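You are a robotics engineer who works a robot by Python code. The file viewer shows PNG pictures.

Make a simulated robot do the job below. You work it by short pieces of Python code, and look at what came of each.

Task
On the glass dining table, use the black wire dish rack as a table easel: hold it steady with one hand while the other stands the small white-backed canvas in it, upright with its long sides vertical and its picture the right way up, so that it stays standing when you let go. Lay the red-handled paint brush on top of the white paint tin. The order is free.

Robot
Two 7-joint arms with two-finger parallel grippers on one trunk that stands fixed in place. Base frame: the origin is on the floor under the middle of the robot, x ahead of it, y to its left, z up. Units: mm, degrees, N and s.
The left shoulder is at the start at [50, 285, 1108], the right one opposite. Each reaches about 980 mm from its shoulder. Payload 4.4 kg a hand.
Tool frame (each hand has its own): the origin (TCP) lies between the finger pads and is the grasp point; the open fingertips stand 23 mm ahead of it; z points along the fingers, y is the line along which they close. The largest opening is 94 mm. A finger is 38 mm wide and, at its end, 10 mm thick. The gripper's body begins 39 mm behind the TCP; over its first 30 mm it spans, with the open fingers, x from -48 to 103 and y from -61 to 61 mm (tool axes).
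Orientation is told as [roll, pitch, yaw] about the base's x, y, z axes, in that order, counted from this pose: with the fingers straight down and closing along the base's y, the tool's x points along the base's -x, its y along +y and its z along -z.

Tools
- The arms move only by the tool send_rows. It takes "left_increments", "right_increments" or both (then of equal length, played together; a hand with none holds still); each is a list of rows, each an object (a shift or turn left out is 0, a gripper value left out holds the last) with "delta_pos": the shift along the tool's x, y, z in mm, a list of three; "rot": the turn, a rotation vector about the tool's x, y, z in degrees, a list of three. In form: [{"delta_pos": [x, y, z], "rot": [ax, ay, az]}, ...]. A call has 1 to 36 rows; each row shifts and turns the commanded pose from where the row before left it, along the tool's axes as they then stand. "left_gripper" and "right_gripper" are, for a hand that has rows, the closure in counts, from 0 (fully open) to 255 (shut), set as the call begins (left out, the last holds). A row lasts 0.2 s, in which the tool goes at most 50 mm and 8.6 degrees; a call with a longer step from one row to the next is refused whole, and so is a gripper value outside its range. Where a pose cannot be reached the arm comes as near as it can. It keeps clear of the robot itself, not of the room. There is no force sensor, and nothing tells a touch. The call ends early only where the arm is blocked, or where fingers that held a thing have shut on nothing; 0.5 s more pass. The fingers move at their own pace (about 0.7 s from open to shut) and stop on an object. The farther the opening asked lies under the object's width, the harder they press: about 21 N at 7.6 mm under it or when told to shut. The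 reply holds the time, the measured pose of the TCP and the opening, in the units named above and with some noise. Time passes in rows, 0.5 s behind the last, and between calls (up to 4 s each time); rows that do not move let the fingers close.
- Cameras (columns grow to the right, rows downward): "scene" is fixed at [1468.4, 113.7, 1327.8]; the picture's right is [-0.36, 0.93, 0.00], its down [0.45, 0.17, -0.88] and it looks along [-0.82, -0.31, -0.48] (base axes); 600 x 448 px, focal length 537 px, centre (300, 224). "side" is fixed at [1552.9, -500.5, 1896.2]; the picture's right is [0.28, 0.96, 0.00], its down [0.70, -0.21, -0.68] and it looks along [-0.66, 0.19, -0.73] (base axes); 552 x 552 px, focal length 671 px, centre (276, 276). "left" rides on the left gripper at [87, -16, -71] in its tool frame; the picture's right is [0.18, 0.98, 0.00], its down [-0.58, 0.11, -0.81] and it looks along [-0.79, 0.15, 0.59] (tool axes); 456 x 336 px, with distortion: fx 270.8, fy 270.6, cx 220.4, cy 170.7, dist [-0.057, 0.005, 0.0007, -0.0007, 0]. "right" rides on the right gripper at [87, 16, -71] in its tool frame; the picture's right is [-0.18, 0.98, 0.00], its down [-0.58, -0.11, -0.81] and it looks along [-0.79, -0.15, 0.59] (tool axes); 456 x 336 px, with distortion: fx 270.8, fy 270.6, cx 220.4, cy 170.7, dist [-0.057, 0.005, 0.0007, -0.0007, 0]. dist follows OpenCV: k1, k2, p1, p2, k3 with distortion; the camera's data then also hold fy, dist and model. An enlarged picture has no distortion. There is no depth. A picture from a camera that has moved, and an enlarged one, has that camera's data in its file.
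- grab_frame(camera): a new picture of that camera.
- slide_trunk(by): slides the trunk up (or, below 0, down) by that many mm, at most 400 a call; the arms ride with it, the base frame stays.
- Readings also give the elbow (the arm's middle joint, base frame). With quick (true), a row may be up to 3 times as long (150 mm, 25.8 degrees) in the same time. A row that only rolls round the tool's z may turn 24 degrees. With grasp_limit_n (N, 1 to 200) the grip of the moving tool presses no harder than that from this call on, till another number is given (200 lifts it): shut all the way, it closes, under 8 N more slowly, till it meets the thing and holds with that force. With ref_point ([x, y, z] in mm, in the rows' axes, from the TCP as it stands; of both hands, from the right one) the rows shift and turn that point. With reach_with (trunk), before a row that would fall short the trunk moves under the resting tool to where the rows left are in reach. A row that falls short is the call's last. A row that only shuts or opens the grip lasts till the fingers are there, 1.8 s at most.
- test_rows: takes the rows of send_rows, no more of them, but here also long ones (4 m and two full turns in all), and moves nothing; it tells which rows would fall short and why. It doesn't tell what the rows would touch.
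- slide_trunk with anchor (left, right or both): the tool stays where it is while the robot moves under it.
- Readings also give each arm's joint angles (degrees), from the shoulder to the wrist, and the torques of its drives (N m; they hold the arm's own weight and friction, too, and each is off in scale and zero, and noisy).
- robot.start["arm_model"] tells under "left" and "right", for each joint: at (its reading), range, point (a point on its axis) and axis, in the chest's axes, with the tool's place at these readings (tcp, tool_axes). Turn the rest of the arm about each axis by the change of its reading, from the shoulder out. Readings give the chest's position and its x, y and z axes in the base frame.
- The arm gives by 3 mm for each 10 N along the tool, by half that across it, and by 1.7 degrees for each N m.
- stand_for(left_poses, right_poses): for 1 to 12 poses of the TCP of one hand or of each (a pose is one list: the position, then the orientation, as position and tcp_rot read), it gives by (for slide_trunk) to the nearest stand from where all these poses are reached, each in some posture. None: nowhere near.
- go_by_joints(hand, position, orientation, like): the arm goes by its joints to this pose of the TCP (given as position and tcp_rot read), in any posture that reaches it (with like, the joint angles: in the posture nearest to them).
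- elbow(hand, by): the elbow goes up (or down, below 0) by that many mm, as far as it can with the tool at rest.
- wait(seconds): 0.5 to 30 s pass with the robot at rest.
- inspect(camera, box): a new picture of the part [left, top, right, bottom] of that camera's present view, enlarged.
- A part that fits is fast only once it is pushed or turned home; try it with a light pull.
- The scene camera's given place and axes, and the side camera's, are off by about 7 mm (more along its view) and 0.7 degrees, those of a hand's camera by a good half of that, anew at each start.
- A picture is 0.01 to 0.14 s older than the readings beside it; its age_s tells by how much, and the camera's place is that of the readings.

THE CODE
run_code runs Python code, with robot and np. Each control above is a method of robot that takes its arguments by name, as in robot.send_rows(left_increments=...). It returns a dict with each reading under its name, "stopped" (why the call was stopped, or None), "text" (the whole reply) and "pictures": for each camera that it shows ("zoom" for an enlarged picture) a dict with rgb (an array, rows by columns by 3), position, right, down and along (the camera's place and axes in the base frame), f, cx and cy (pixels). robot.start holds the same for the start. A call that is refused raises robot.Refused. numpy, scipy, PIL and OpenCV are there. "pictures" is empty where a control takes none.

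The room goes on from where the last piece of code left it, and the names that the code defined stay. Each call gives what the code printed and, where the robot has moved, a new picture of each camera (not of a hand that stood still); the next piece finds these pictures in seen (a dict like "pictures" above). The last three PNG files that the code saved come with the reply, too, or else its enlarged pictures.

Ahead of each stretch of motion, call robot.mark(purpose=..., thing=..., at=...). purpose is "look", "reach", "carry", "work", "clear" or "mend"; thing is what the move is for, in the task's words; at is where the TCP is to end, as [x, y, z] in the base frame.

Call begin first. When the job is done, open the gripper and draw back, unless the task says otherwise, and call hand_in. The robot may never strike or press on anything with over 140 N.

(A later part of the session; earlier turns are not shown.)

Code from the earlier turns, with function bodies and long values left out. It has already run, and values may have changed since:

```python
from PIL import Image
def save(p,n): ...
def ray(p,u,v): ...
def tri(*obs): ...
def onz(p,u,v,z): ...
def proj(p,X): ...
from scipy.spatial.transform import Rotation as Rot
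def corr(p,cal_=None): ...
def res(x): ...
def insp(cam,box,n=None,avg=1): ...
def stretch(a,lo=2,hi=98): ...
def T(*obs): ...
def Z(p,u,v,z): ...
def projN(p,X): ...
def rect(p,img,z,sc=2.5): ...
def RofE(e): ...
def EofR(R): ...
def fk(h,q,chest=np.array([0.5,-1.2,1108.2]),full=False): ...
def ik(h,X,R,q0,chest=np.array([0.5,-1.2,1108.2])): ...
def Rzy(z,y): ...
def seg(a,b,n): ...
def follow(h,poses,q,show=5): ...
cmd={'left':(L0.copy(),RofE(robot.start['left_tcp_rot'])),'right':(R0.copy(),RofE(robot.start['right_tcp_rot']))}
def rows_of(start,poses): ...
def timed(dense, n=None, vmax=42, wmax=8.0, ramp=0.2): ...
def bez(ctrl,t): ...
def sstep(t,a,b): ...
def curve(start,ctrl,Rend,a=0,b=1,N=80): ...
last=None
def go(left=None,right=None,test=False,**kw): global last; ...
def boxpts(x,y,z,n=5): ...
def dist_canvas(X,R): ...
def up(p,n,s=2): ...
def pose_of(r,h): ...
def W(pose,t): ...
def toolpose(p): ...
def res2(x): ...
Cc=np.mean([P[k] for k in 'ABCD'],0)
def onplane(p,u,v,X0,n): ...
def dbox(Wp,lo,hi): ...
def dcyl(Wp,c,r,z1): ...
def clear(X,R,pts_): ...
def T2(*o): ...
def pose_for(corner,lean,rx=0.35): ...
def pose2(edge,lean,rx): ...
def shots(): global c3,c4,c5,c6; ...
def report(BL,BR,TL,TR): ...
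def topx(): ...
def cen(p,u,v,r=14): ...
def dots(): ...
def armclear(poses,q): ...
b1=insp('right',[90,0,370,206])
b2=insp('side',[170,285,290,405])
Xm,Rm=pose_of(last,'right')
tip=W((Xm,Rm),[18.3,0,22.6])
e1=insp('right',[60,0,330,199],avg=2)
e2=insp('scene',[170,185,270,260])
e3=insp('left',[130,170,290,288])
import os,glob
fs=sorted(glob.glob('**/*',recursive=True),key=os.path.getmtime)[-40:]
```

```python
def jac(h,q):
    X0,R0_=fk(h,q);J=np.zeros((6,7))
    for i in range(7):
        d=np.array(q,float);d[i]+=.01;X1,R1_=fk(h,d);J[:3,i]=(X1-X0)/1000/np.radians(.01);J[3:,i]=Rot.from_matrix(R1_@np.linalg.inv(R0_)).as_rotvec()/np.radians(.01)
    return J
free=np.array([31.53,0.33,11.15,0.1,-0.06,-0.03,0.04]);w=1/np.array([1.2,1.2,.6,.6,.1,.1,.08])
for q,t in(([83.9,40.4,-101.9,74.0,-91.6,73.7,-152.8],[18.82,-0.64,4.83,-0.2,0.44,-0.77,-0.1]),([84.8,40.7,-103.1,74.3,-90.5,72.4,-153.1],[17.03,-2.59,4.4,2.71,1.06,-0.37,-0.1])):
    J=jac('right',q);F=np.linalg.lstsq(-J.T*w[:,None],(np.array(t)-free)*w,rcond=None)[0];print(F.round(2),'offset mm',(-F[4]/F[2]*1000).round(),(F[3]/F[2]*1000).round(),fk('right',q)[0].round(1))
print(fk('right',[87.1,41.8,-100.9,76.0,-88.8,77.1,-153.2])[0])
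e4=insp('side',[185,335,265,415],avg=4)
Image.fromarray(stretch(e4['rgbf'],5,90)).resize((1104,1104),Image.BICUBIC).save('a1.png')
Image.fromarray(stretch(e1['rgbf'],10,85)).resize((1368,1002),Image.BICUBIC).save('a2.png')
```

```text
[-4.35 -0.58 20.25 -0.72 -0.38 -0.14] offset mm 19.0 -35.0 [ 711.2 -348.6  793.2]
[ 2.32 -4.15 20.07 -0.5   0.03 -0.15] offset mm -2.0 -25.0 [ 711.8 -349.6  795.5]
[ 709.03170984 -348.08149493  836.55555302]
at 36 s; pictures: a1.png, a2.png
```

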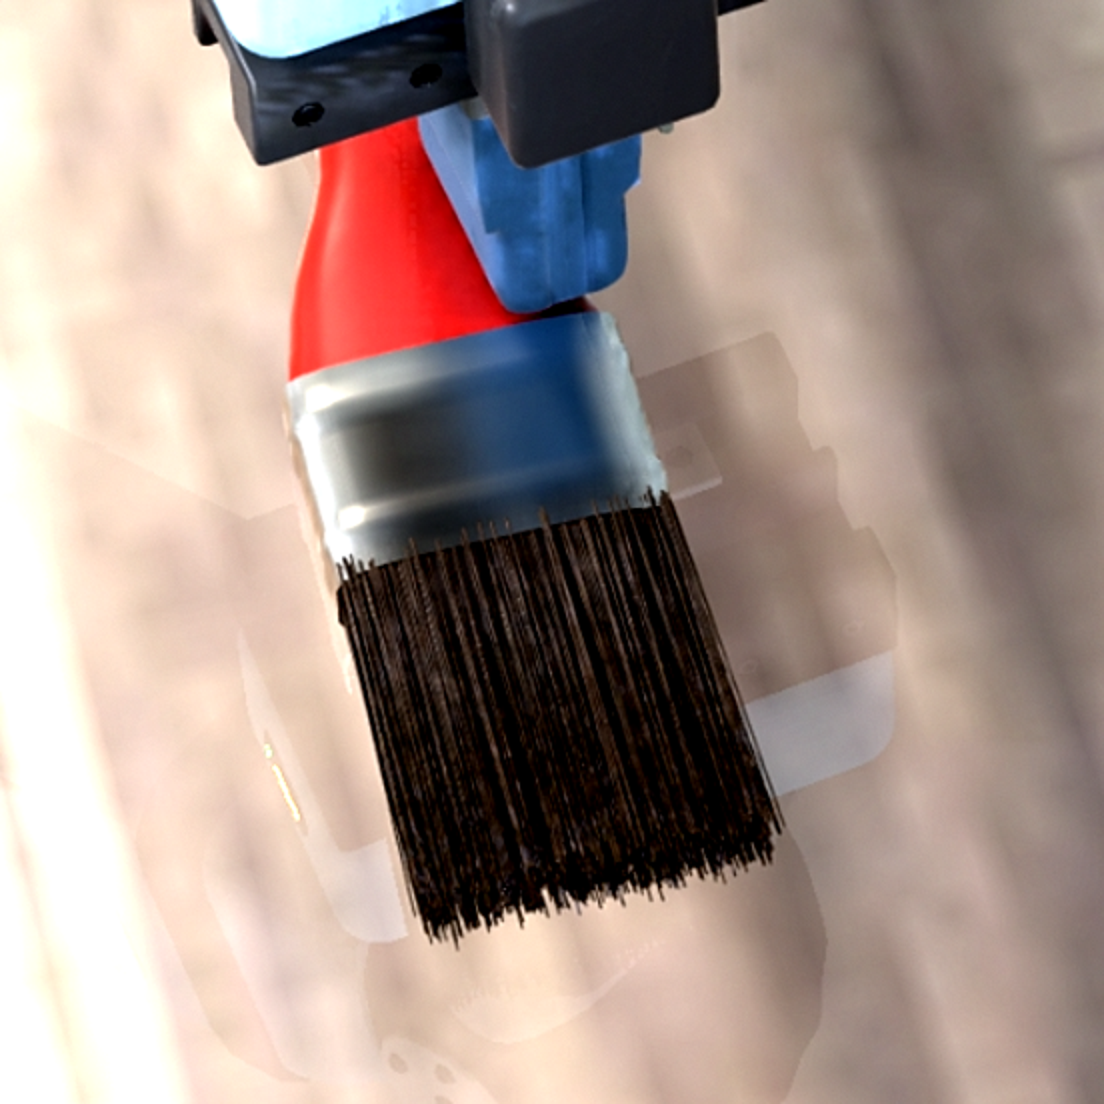

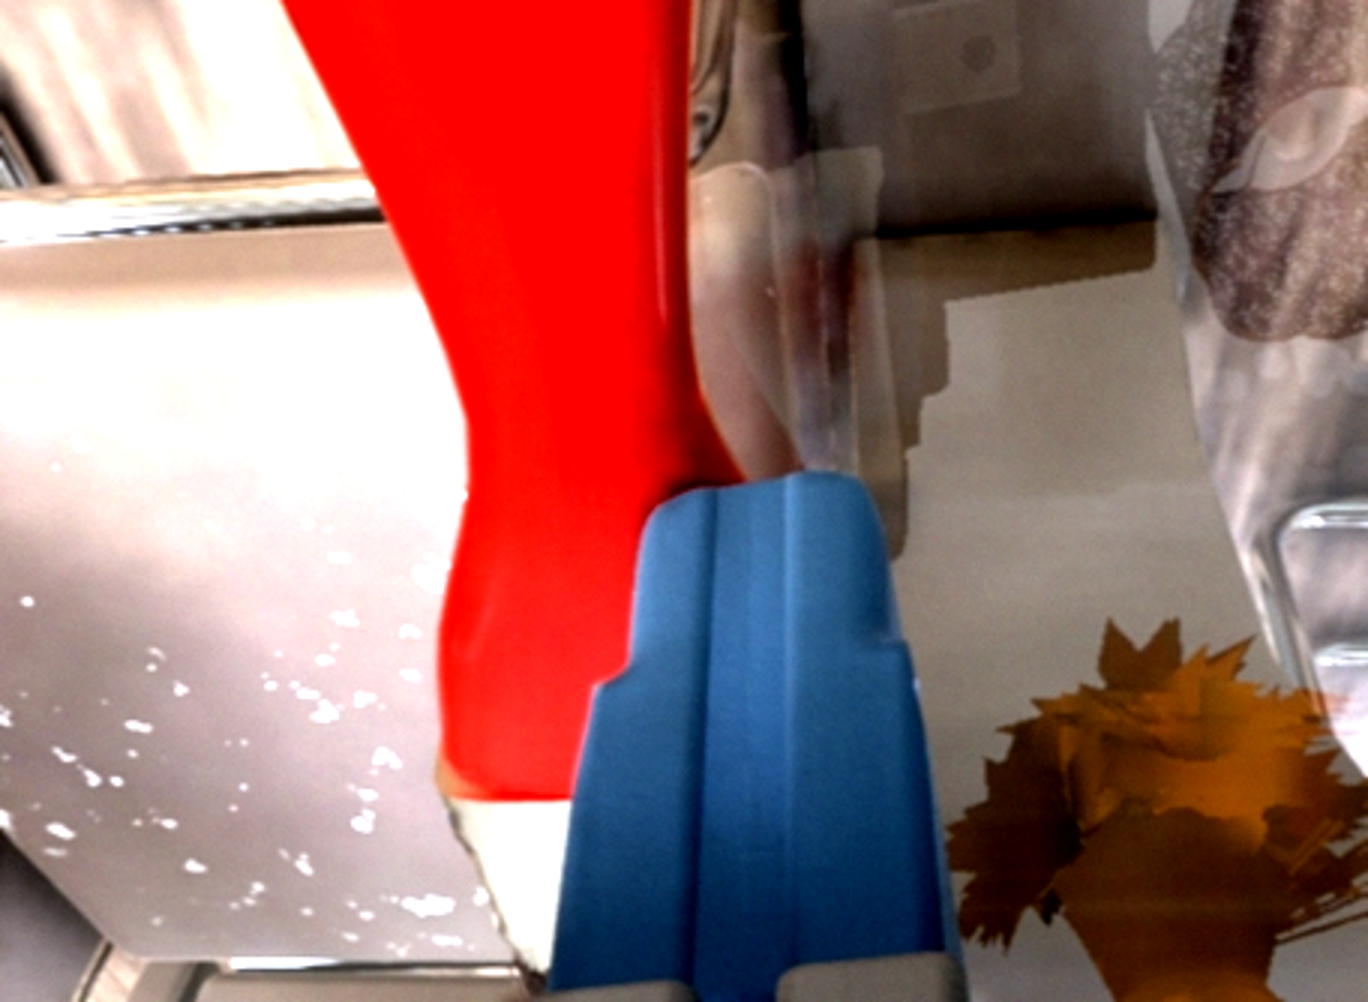

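```python
X,R=cmd['right'];Rb=RofE([0,0,0]);Bh=np.array([745,-364.5,824])
robot.mark(purpose='mend',thing='red-handled paint brush',at=[float(x) for x in Bh])
go(None,timed(curve(cmd['right'],[X+[0,0,30],X+[0,0,42],Bh],Rb,.35,1),vmax=17,wmax=4,ramp=.2));
b1=insp('right',[90,0,370,206]);up(b1,'a1.png')
b2=insp('side',[170,285,290,405]);up(b2,'a2.png')
```

```text
time_s: 37.0
left_position: [545.3, 129.8, 931.9]
left_tcp_rot: [-0.1, 0.0, -89.8]
left_gripper_width: 21.5
left_joint angles: [82.1, 34.0, -82.3, 107.0, 84.7, -95.0, -17.5]
left_joint torques: [25.35, 0.09, 12.34, 0.95, -0.14, -0.31, -0.25]
left_elbow: [404.2, 506.6, 1057.3]
right_position: [745.1, -363.1, 825.1]
right_tcp_rot: [0.1, -0.1, 0.1]
right_gripper_width: 0.0
right_joint angles: [86.0, 38.0, -101.1, 65.9, -87.3, 76.3, -152.2]
right_joint torques: [32.64, 0.96, 10.3, -0.22, -0.06, -0.1, 0.05]
right_elbow: [394.0, -525.9, 1083.6]
right joints allow a turn about the tool's z of: [320.0, -20.0]
trunk travel left (down, up): [-187.0, 376.0]
chest position: [0.4, 0.2, 1107.5]
chest axes: [[1.0, -0.0001, -0.0001], [0.0001, 1.0, 0.0], [0.0001, 0.0, 1.0]] | stopped None
right err [0.1 1.4 1.1] [ 0.1 -0.1  0.1]
at 37 s; pictures: scene, right, side, a1.png, a2.png
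```

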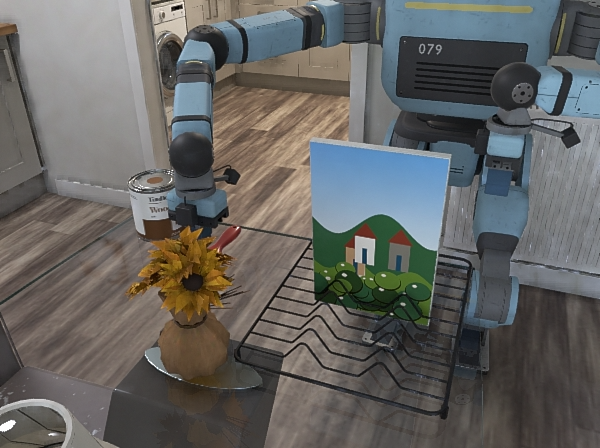

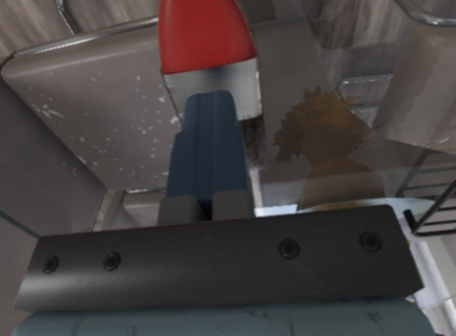

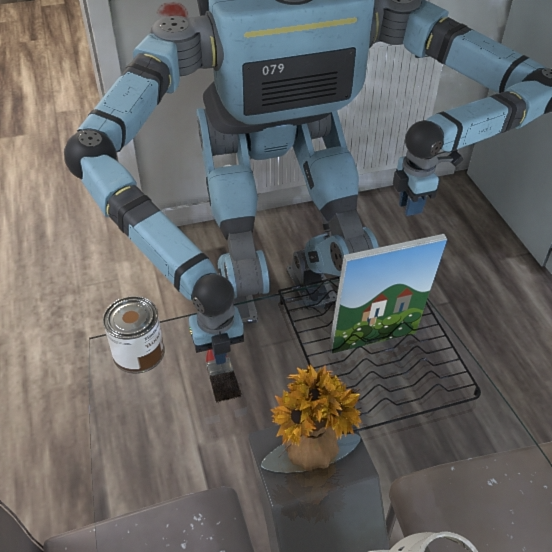

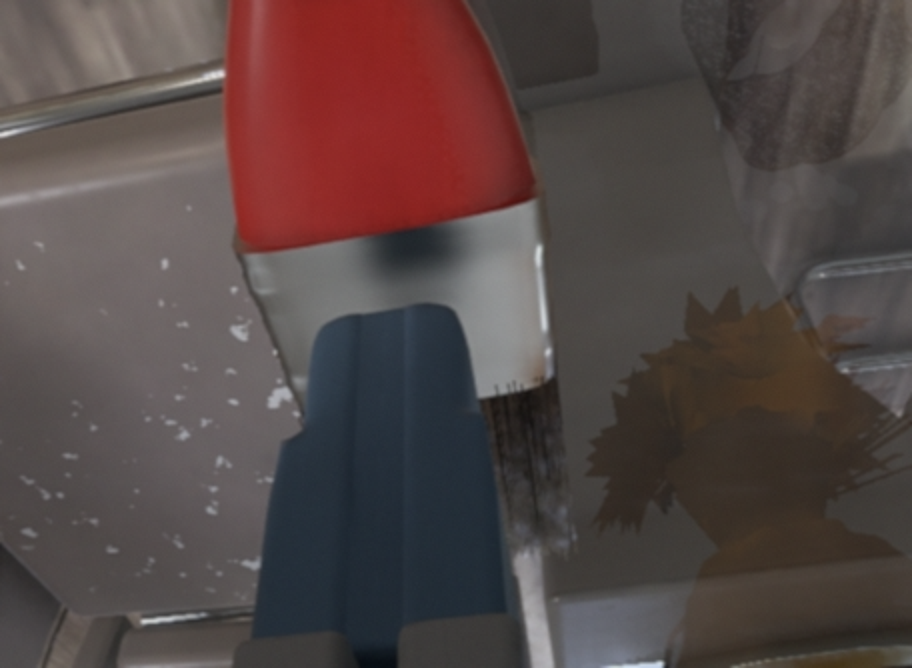

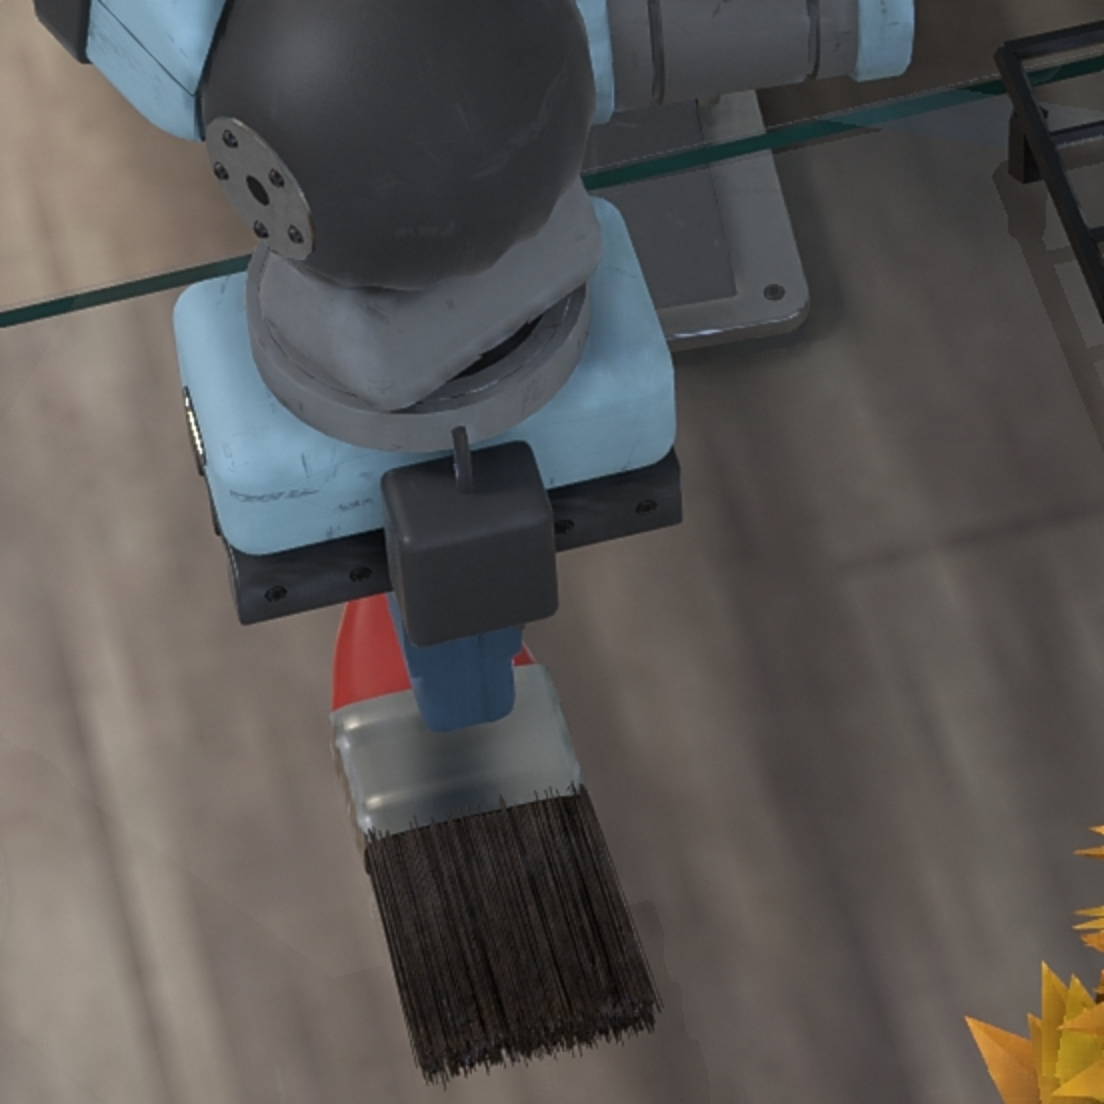

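```python
pp=[Z(b1,u/2,v/2,776) for u,v in((242,254),(536,199),(553,374))];print(pp,T2((b1,242,254),(b2,334,713)),T2((b1,536,199),(b2,541,663)))
Bg=np.array([746,(pp[0][1]+pp[1][1])/2-0.7,785.8]);print(Bg)
robot.mark(purpose='mend',thing='red-handled paint brush',at=[float(x) for x in Bg])
X,R=cmd['right']
fr=[.01,.04,.08,.13,.2,.3,.45,.65,.83,.95,1]
go(None,[(X+(Bg-X)*f,Rb) for f in fr],right_gripper=25);
b1=insp('right',[90,0,370,206]);up(b1,'a1.png')
b2=insp('side',[170,285,290,405]);up(b2,'a2.png')
```

```text
[array([ 731.6, -388.3,  776. ]), array([ 730.9, -341.7,  776. ]), array([ 765.7, -341.1,  776. ])] (array([ 731.4, -388.6,  776.2]), [0.3, 0.3]) (array([ 730.8, -341.8,  776.1]), [0.0, 0.0])
[ 746.  -365.7  785.8]
time_s: 40.3
left_position: [545.3, 129.9, 931.8]
left_tcp_rot: [-0.1, 0.0, -89.8]
left_gripper_width: 21.5
left_joint angles: [82.0, 34.0, -82.3, 107.0, 84.7, -95.0, -17.5]
left_joint torques: [25.84, -1.2, 11.76, 0.88, -0.2, -0.33, -0.15]
left_elbow: [404.2, 506.6, 1057.3]
right_position: [746.0, -365.8, 786.2]
right_tcp_rot: [0.1, -0.2, 0.1]
right_gripper_width: 85.4
right_joint angles: [83.0, 36.9, -101.3, 63.5, -88.1, 73.5, -153.3]
right_joint torques: [32.37, 0.89, 10.17, -0.62, 0.05, -0.02, -0.03]
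right_elbow: [390.4, -521.0, 1060.9]
right joints allow a turn about the tool's z of: [320.0, -10.0]
trunk travel left (down, up): [-187.0, 376.0]
chest position: [0.3, 0.2, 1107.5]
chest axes: [[1.0, 0.0, -0.0001], [0.0, 1.0, 0.0], [0.0001, 0.0, 1.0]] | stopped None
right err [ 0.  -0.1  0.4] [ 0.1 -0.2  0.1]
at 40 s; pictures: scene, right, side, a1.png, a2.png
```

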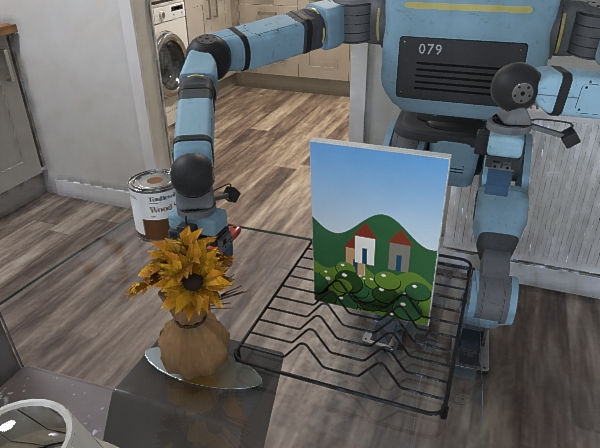

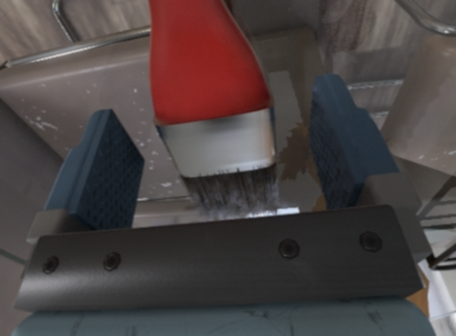

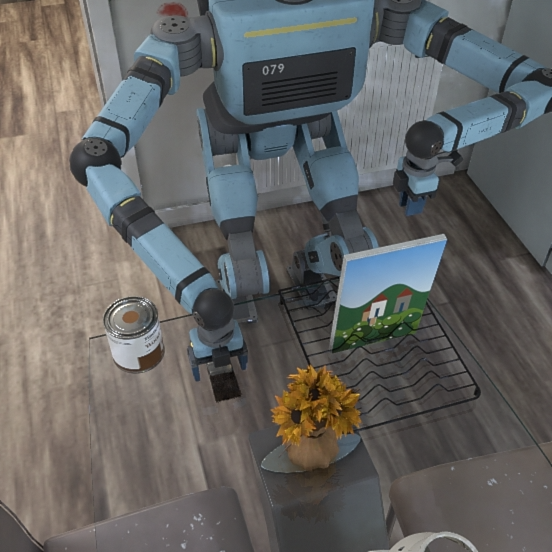

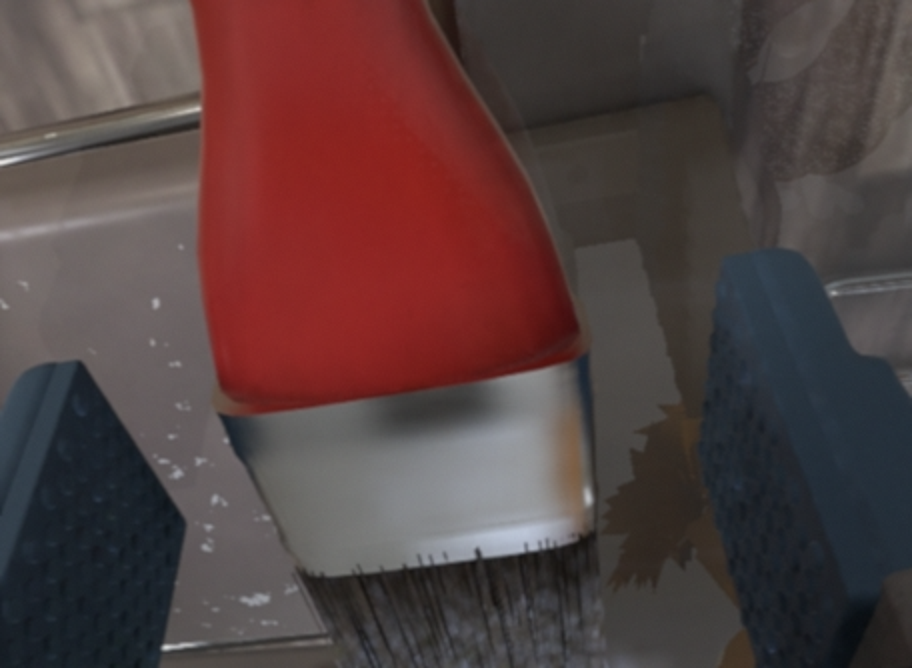

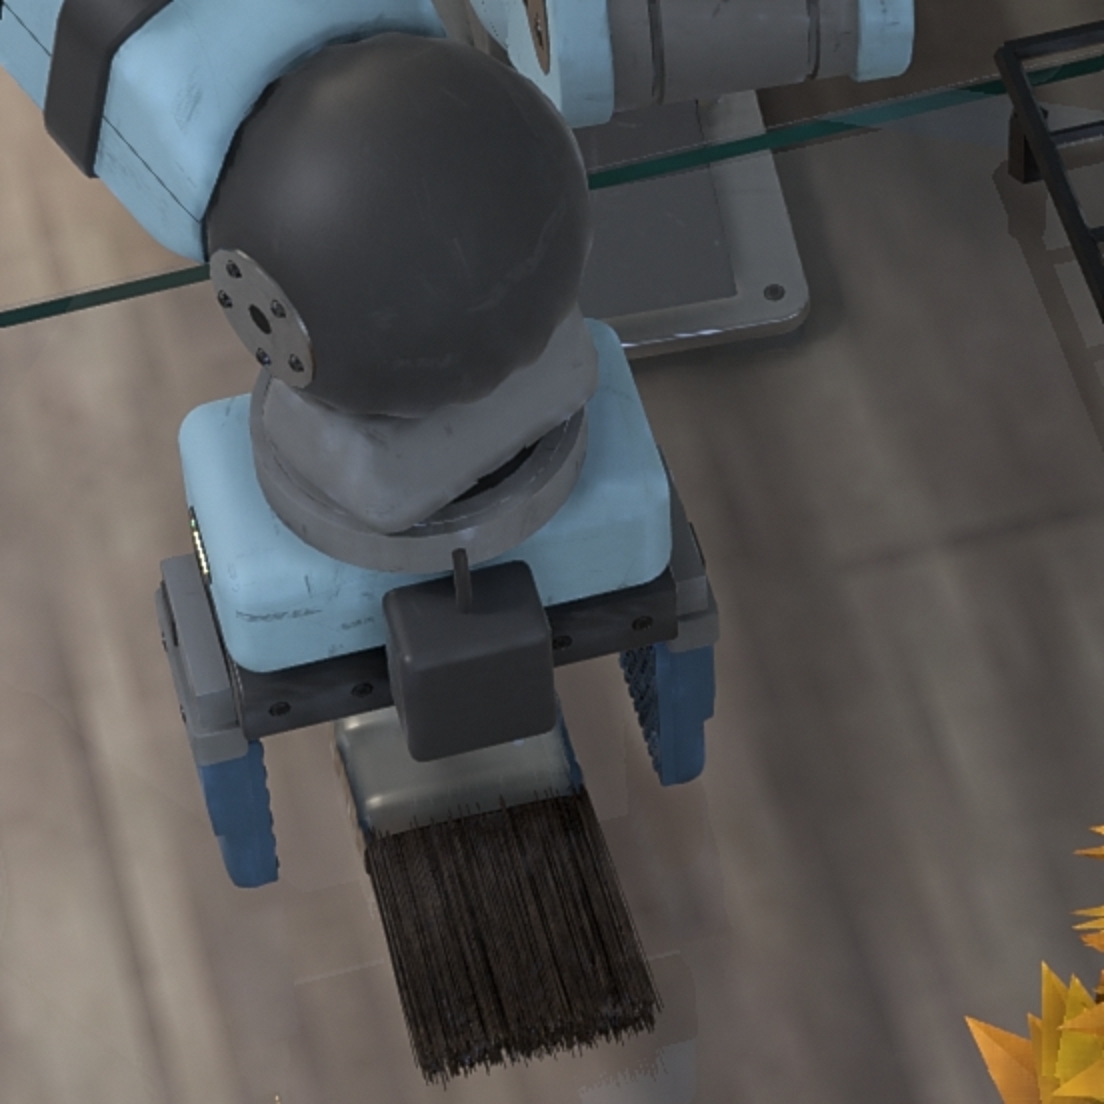

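```python
robot.mark(purpose='reach',thing='red-handled paint brush',at=[float(x) for x in Bg])
r=go(None,[cmd['right']],right_gripper=255)
if 42<r['right_gripper_width']<54:
    Rt=RofE([0,0,10]);Th=np.array([672.4,-513.3,918.])
    X,R=cmd['right']
    pr=timed(curve(cmd['right'],[X+[0,0,110],X+[-5,-5,190],Th+[12,30,55],Th],Rt,.15,.9),vmax=30,wmax=4,ramp=.25)
    BR_=boxpts((-82,142),(-42,42),(8,28),n=9)
    cl=[round(dcyl(BR_@p[1].T+p[0],Cc,54,879)) for p in pr];print(cl)
    t=robot.test_rows(right_increments=rows_of(cmd['right'],pr))['text'];print(t)
    if min(cl)>8 and 'every row' in t:
        robot.mark(purpose='carry',thing='red-handled paint brush',at=[float(x) for x in Th])
        go(None,pr)
b1=insp('right',[60,0,400,250]);up(b1,'a1.png')
t1=insp('scene',[95,130,225,227]);up(t1,'a2.png')
t2=insp('side',[80,265,190,375]);up(t2,'a3.png')
```

```text
time_s: 41.5
left_position: [545.3, 129.9, 931.8]
left_tcp_rot: [-0.1, 0.0, -89.8]
left_gripper_width: 21.5
left_joint angles: [82.0, 34.0, -82.3, 107.0, 84.7, -95.0, -17.5]
left_joint torques: [25.39, -1.27, 12.19, 1.4, -0.08, -0.19, -0.18]
left_elbow: [404.2, 506.6, 1057.3]
right_position: [746.0, -365.7, 786.3]
right_tcp_rot: [0.1, -0.2, 0.1]
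right_gripper_width: 50.2
right_joint angles: [83.0, 36.9, -101.3, 63.5, -88.1, 73.5, -153.3]
right_joint torques: [32.77, 1.13, 10.24, -0.47, 0.04, -0.08, 0.01]
right_elbow: [395.9, -524.8, 1062.6]
right joints allow a turn about the tool's z of: [320.0, -10.0]
trunk travel left (down, up): [-187.0, 376.0]
chest position: [0.3, 0.2, 1107.5]
chest axes: [[1.0, 0.0, 0.0], [0.0, 1.0, 0.0], [0.0, 0.0, 1.0]] | stopped None
right err [0.  0.  0.5] [ 0.1 -0.2  0.1]
[55, 55, 54, 52, 48, 38, 30, 38, 46, 44, 35, 24, 14, 11]
every row is in reach
time_s: 44.7
left_position: [545.3, 129.8, 931.7]
left_tcp_rot: [-0.1, 0.0, -89.8]
left_gripper_width: 21.5
left_joint angles: [82.0, 34.0, -82.2, 107.0, 84.7, -95.1, -17.5]
left_joint torques: [26.33, -0.88, 12.12, 1.2, -0.27, -0.26, -0.13]
left_elbow: [406.6, 503.0, 1059.9]
right_position: [671.0, -514.2, 919.2]
right_tcp_rot: [-0.2, -0.2, 10.1]
right_gripper_width: 50.2
right_joint angles: [93.4, 57.9, -99.0, 78.1, -87.1, 84.3, -170.1]
right_joint torques: [26.53, -0.71, 11.6, -0.59, -0.05, -0.06, 0.02]
right_elbow: [290.5, -629.6, 1117.8]
right joints allow a turn about the tool's z of: [340.0, 0.0]
trunk travel left (down, up): [-187.0, 376.0]
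chest position: [0.4, 0.1, 1107.4]
chest axes: [[1.0, 0.0, -0.0001], [0.0, 1.0, 0.0001], [0.0001, -0.0001, 1.0]] | stopped None
right err [-1.4 -0.9  1.2] [-0.16 -0.23  0.1 ]
at 45 s; pictures: scene, right, side, a1.png, a2.png, a3.png
```

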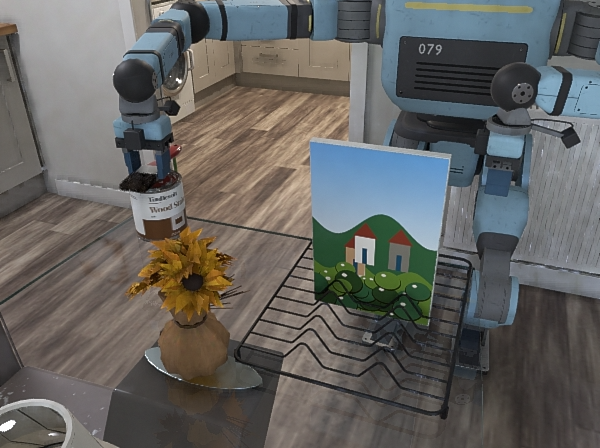

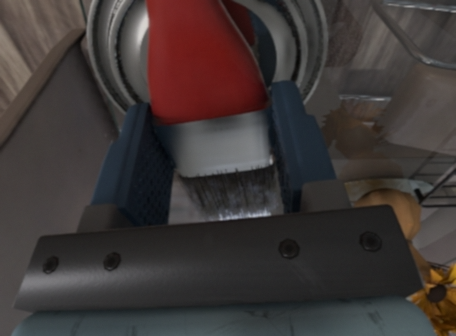

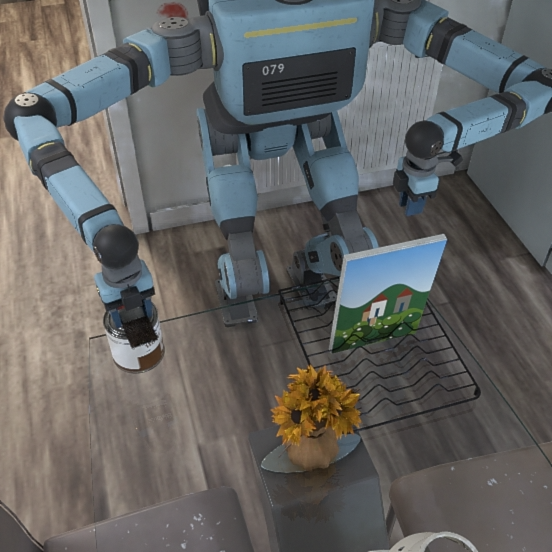

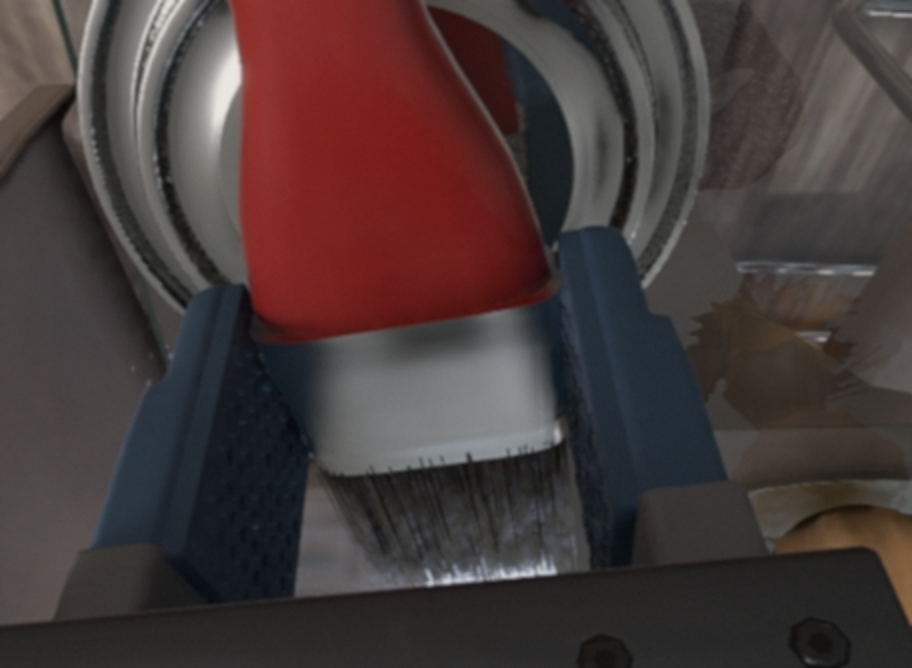

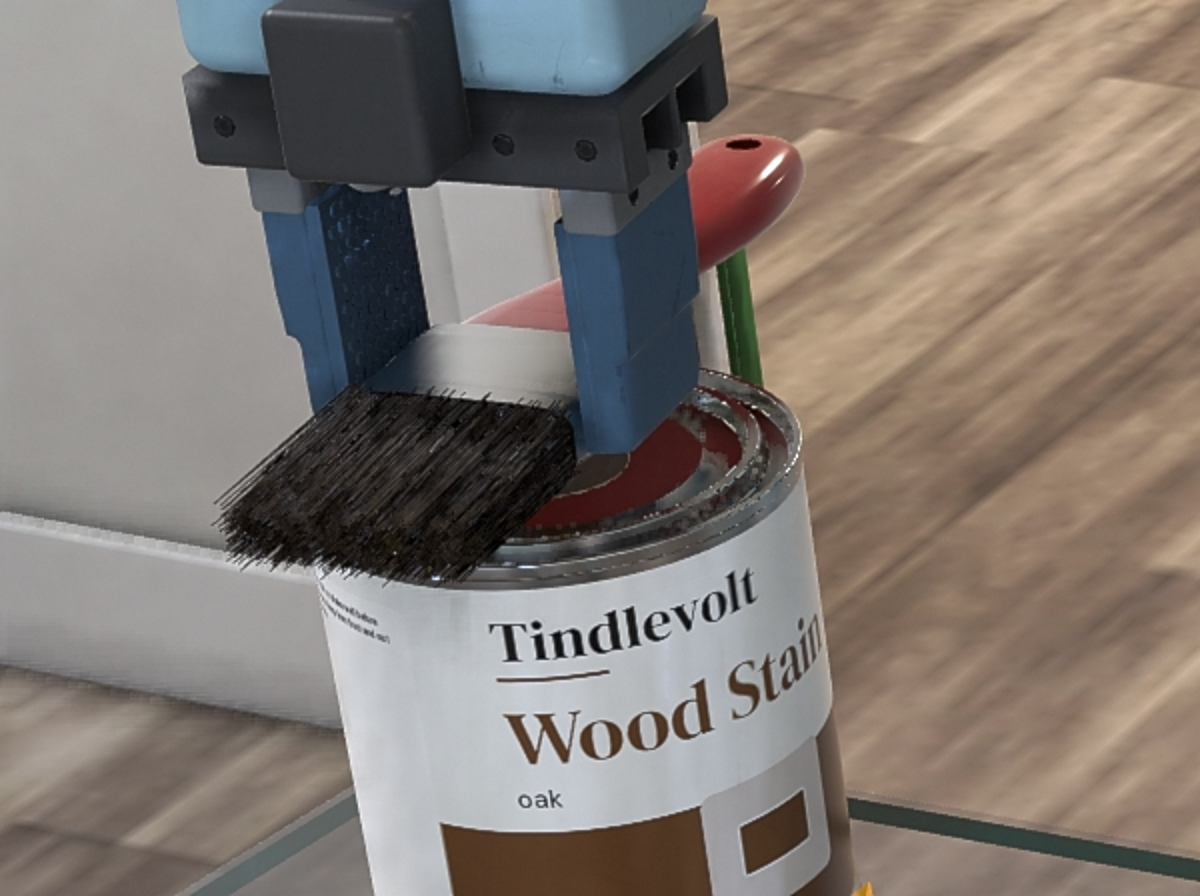

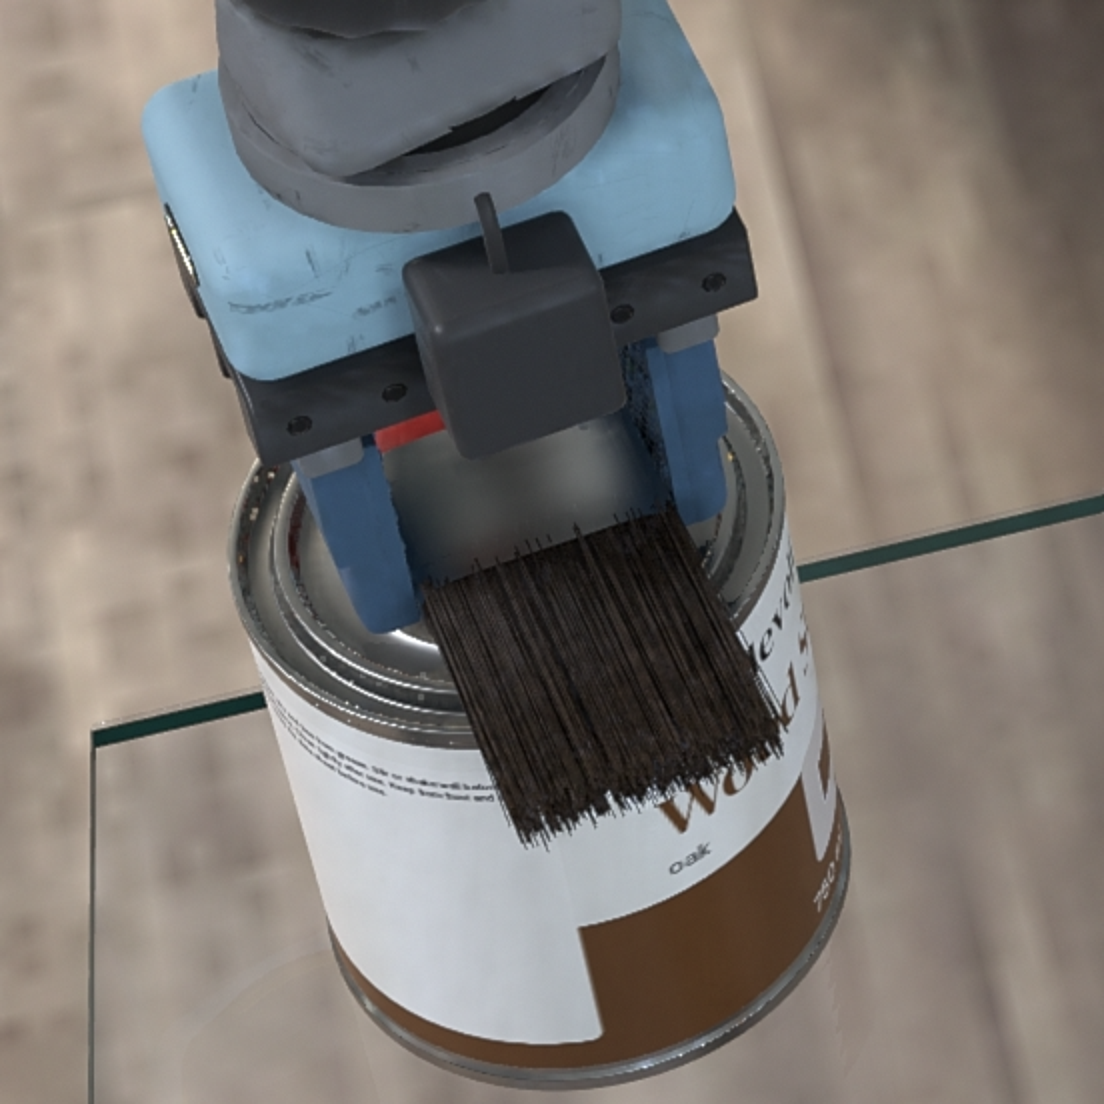

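```python
print('tin rim',[ (np.linalg.norm(Z(b1,u/2,v/2,878)[:2]-[654.7,-516.4])).round(1) for u,v in((77,90),(130,255),(708,110),(660,265))])
Tp=np.array([672.4,-513.0,904.0]);Rt=RofE([0,0,12])
robot.mark(purpose='carry',thing='red-handled paint brush',at=[float(x) for x in Tp])
go(None,timed(curve(cmd['right'],[Tp],Rt,0,.6),n=4,ramp=.4));
b1=insp('right',[60,0,400,250]);up(b1,'a1.png')
t1=insp('scene',[95,130,225,227]);up(t1,'a2.png')
```

```text
tin rim [np.float64(54.1), np.float64(54.1), np.float64(52.4), np.float64(52.4)]
time_s: 45.7
left_position: [545.3, 129.9, 931.8]
left_tcp_rot: [-0.1, 0.0, -89.8]
left_gripper_width: 21.5
left_joint angles: [81.5, 34.0, -82.5, 106.9, 84.2, -94.6, -17.6]
left_joint torques: [25.53, -0.7, 11.85, 1.24, -0.16, -0.15, -0.19]
left_elbow: [406.7, 503.5, 1061.5]
right_position: [672.8, -513.3, 905.0]
right_tcp_rot: [-0.1, -0.1, 11.9]
right_gripper_width: 50.2
right_joint angles: [91.5, 57.6, -98.9, 77.6, -87.7, 82.6, -172.1]
right_joint torques: [26.74, -1.02, 11.32, -0.73, 0.02, 0.09, -0.04]
right_elbow: [291.9, -628.3, 1117.5]
right joints allow a turn about the tool's z of: [340.0, 0.0]
trunk travel left (down, up): [-187.0, 376.0]
chest position: [-0.1, 0.7, 1113.5]
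chest axes: [[1.0, 0.0, -0.0001], [0.0, 1.0, 0.0], [0.0001, 0.0, 1.0]] | stopped None
right err [ 0.4 -0.3  1. ] [-0.08 -0.12 -0.1 ]
at 46 s; pictures: scene, right, side, a1.png, a2.png
```

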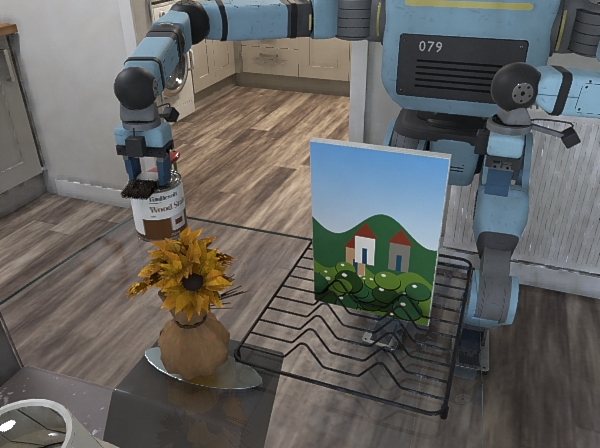

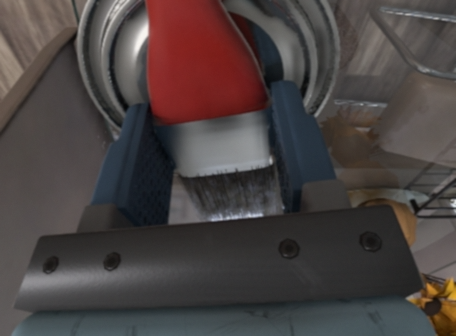

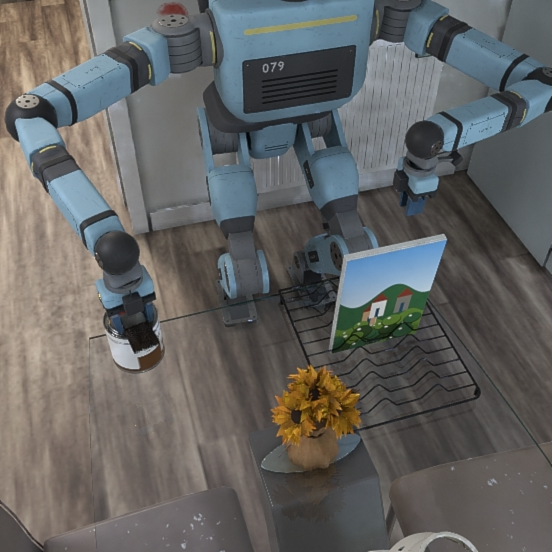

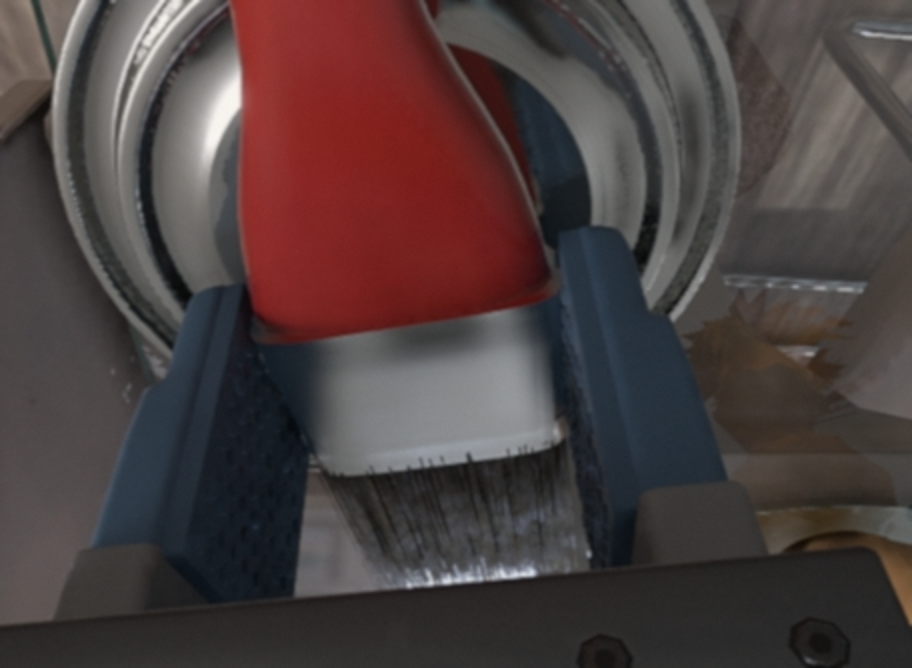

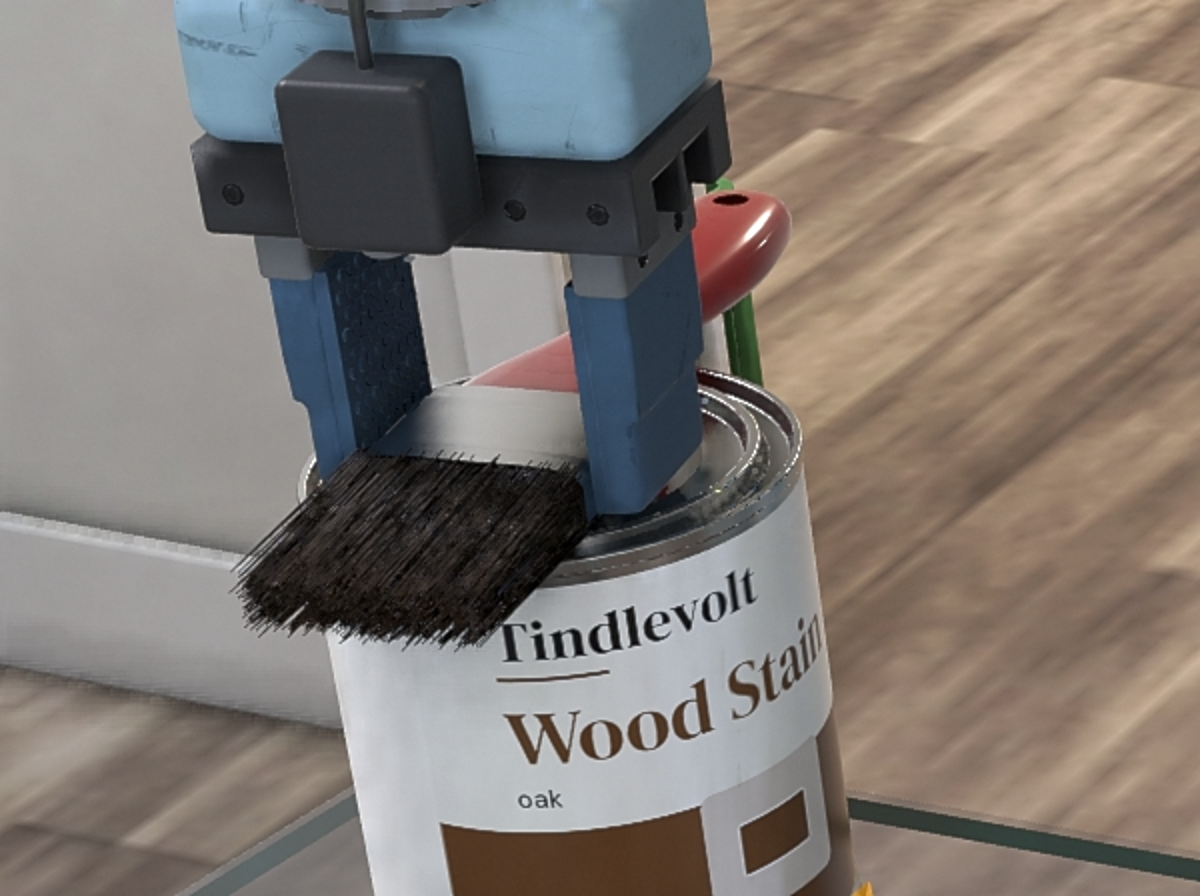

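```python
Tend=np.array([620,-500,1020.])
robot.mark(purpose='clear',thing='red-handled paint brush',at=[float(x) for x in Tend])
go([cmd['left']],[cmd['right']],right_gripper=0,left_gripper=0);
b1=insp('right',[60,0,400,250]);up(b1,'a1.png')
t1=insp('scene',[95,130,225,227]);up(t1,'a2.png')
```

```text
time_s: 46.6
left_position: [545.3, 129.9, 931.8]
left_tcp_rot: [-0.1, 0.0, -89.8]
left_gripper_width: 93.9
left_joint angles: [81.5, 34.0, -82.5, 106.9, 84.2, -94.6, -17.6]
left_joint torques: [25.48, -1.34, 11.91, 1.13, -0.14, -0.15, -0.17]
left_elbow: [406.7, 503.5, 1061.5]
right_position: [672.7, -513.3, 905.0]
right_tcp_rot: [-0.2, -0.1, 11.9]
right_gripper_width: 94.0
right_joint angles: [91.5, 57.6, -98.9, 77.6, -87.7, 82.6, -172.1]
right_joint torques: [26.41, -0.38, 11.4, -0.37, 0.03, -0.01, 0.0]
right_elbow: [291.9, -628.3, 1117.5]
left joints allow a turn about the tool's z of: [150.0, -190.0]
right joints allow a turn about the tool's z of: [340.0, 0.0]
trunk travel left (down, up): [-193.0, 370.0]
chest position: [-0.1, 0.7, 1113.5]
chest axes: [[1.0, 0.0, 0.0], [0.0, 1.0, 0.0], [0.0, 0.0, 1.0]] | stopped None
left err [ 0.3 -0.1  1.8] [-0.   0.1  0.2]
right err [ 0.3 -0.3  1. ] [-0.17 -0.14 -0.1 ]
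at 47 s; pictures: scene, right, left, side, a1.png, a2.png
```

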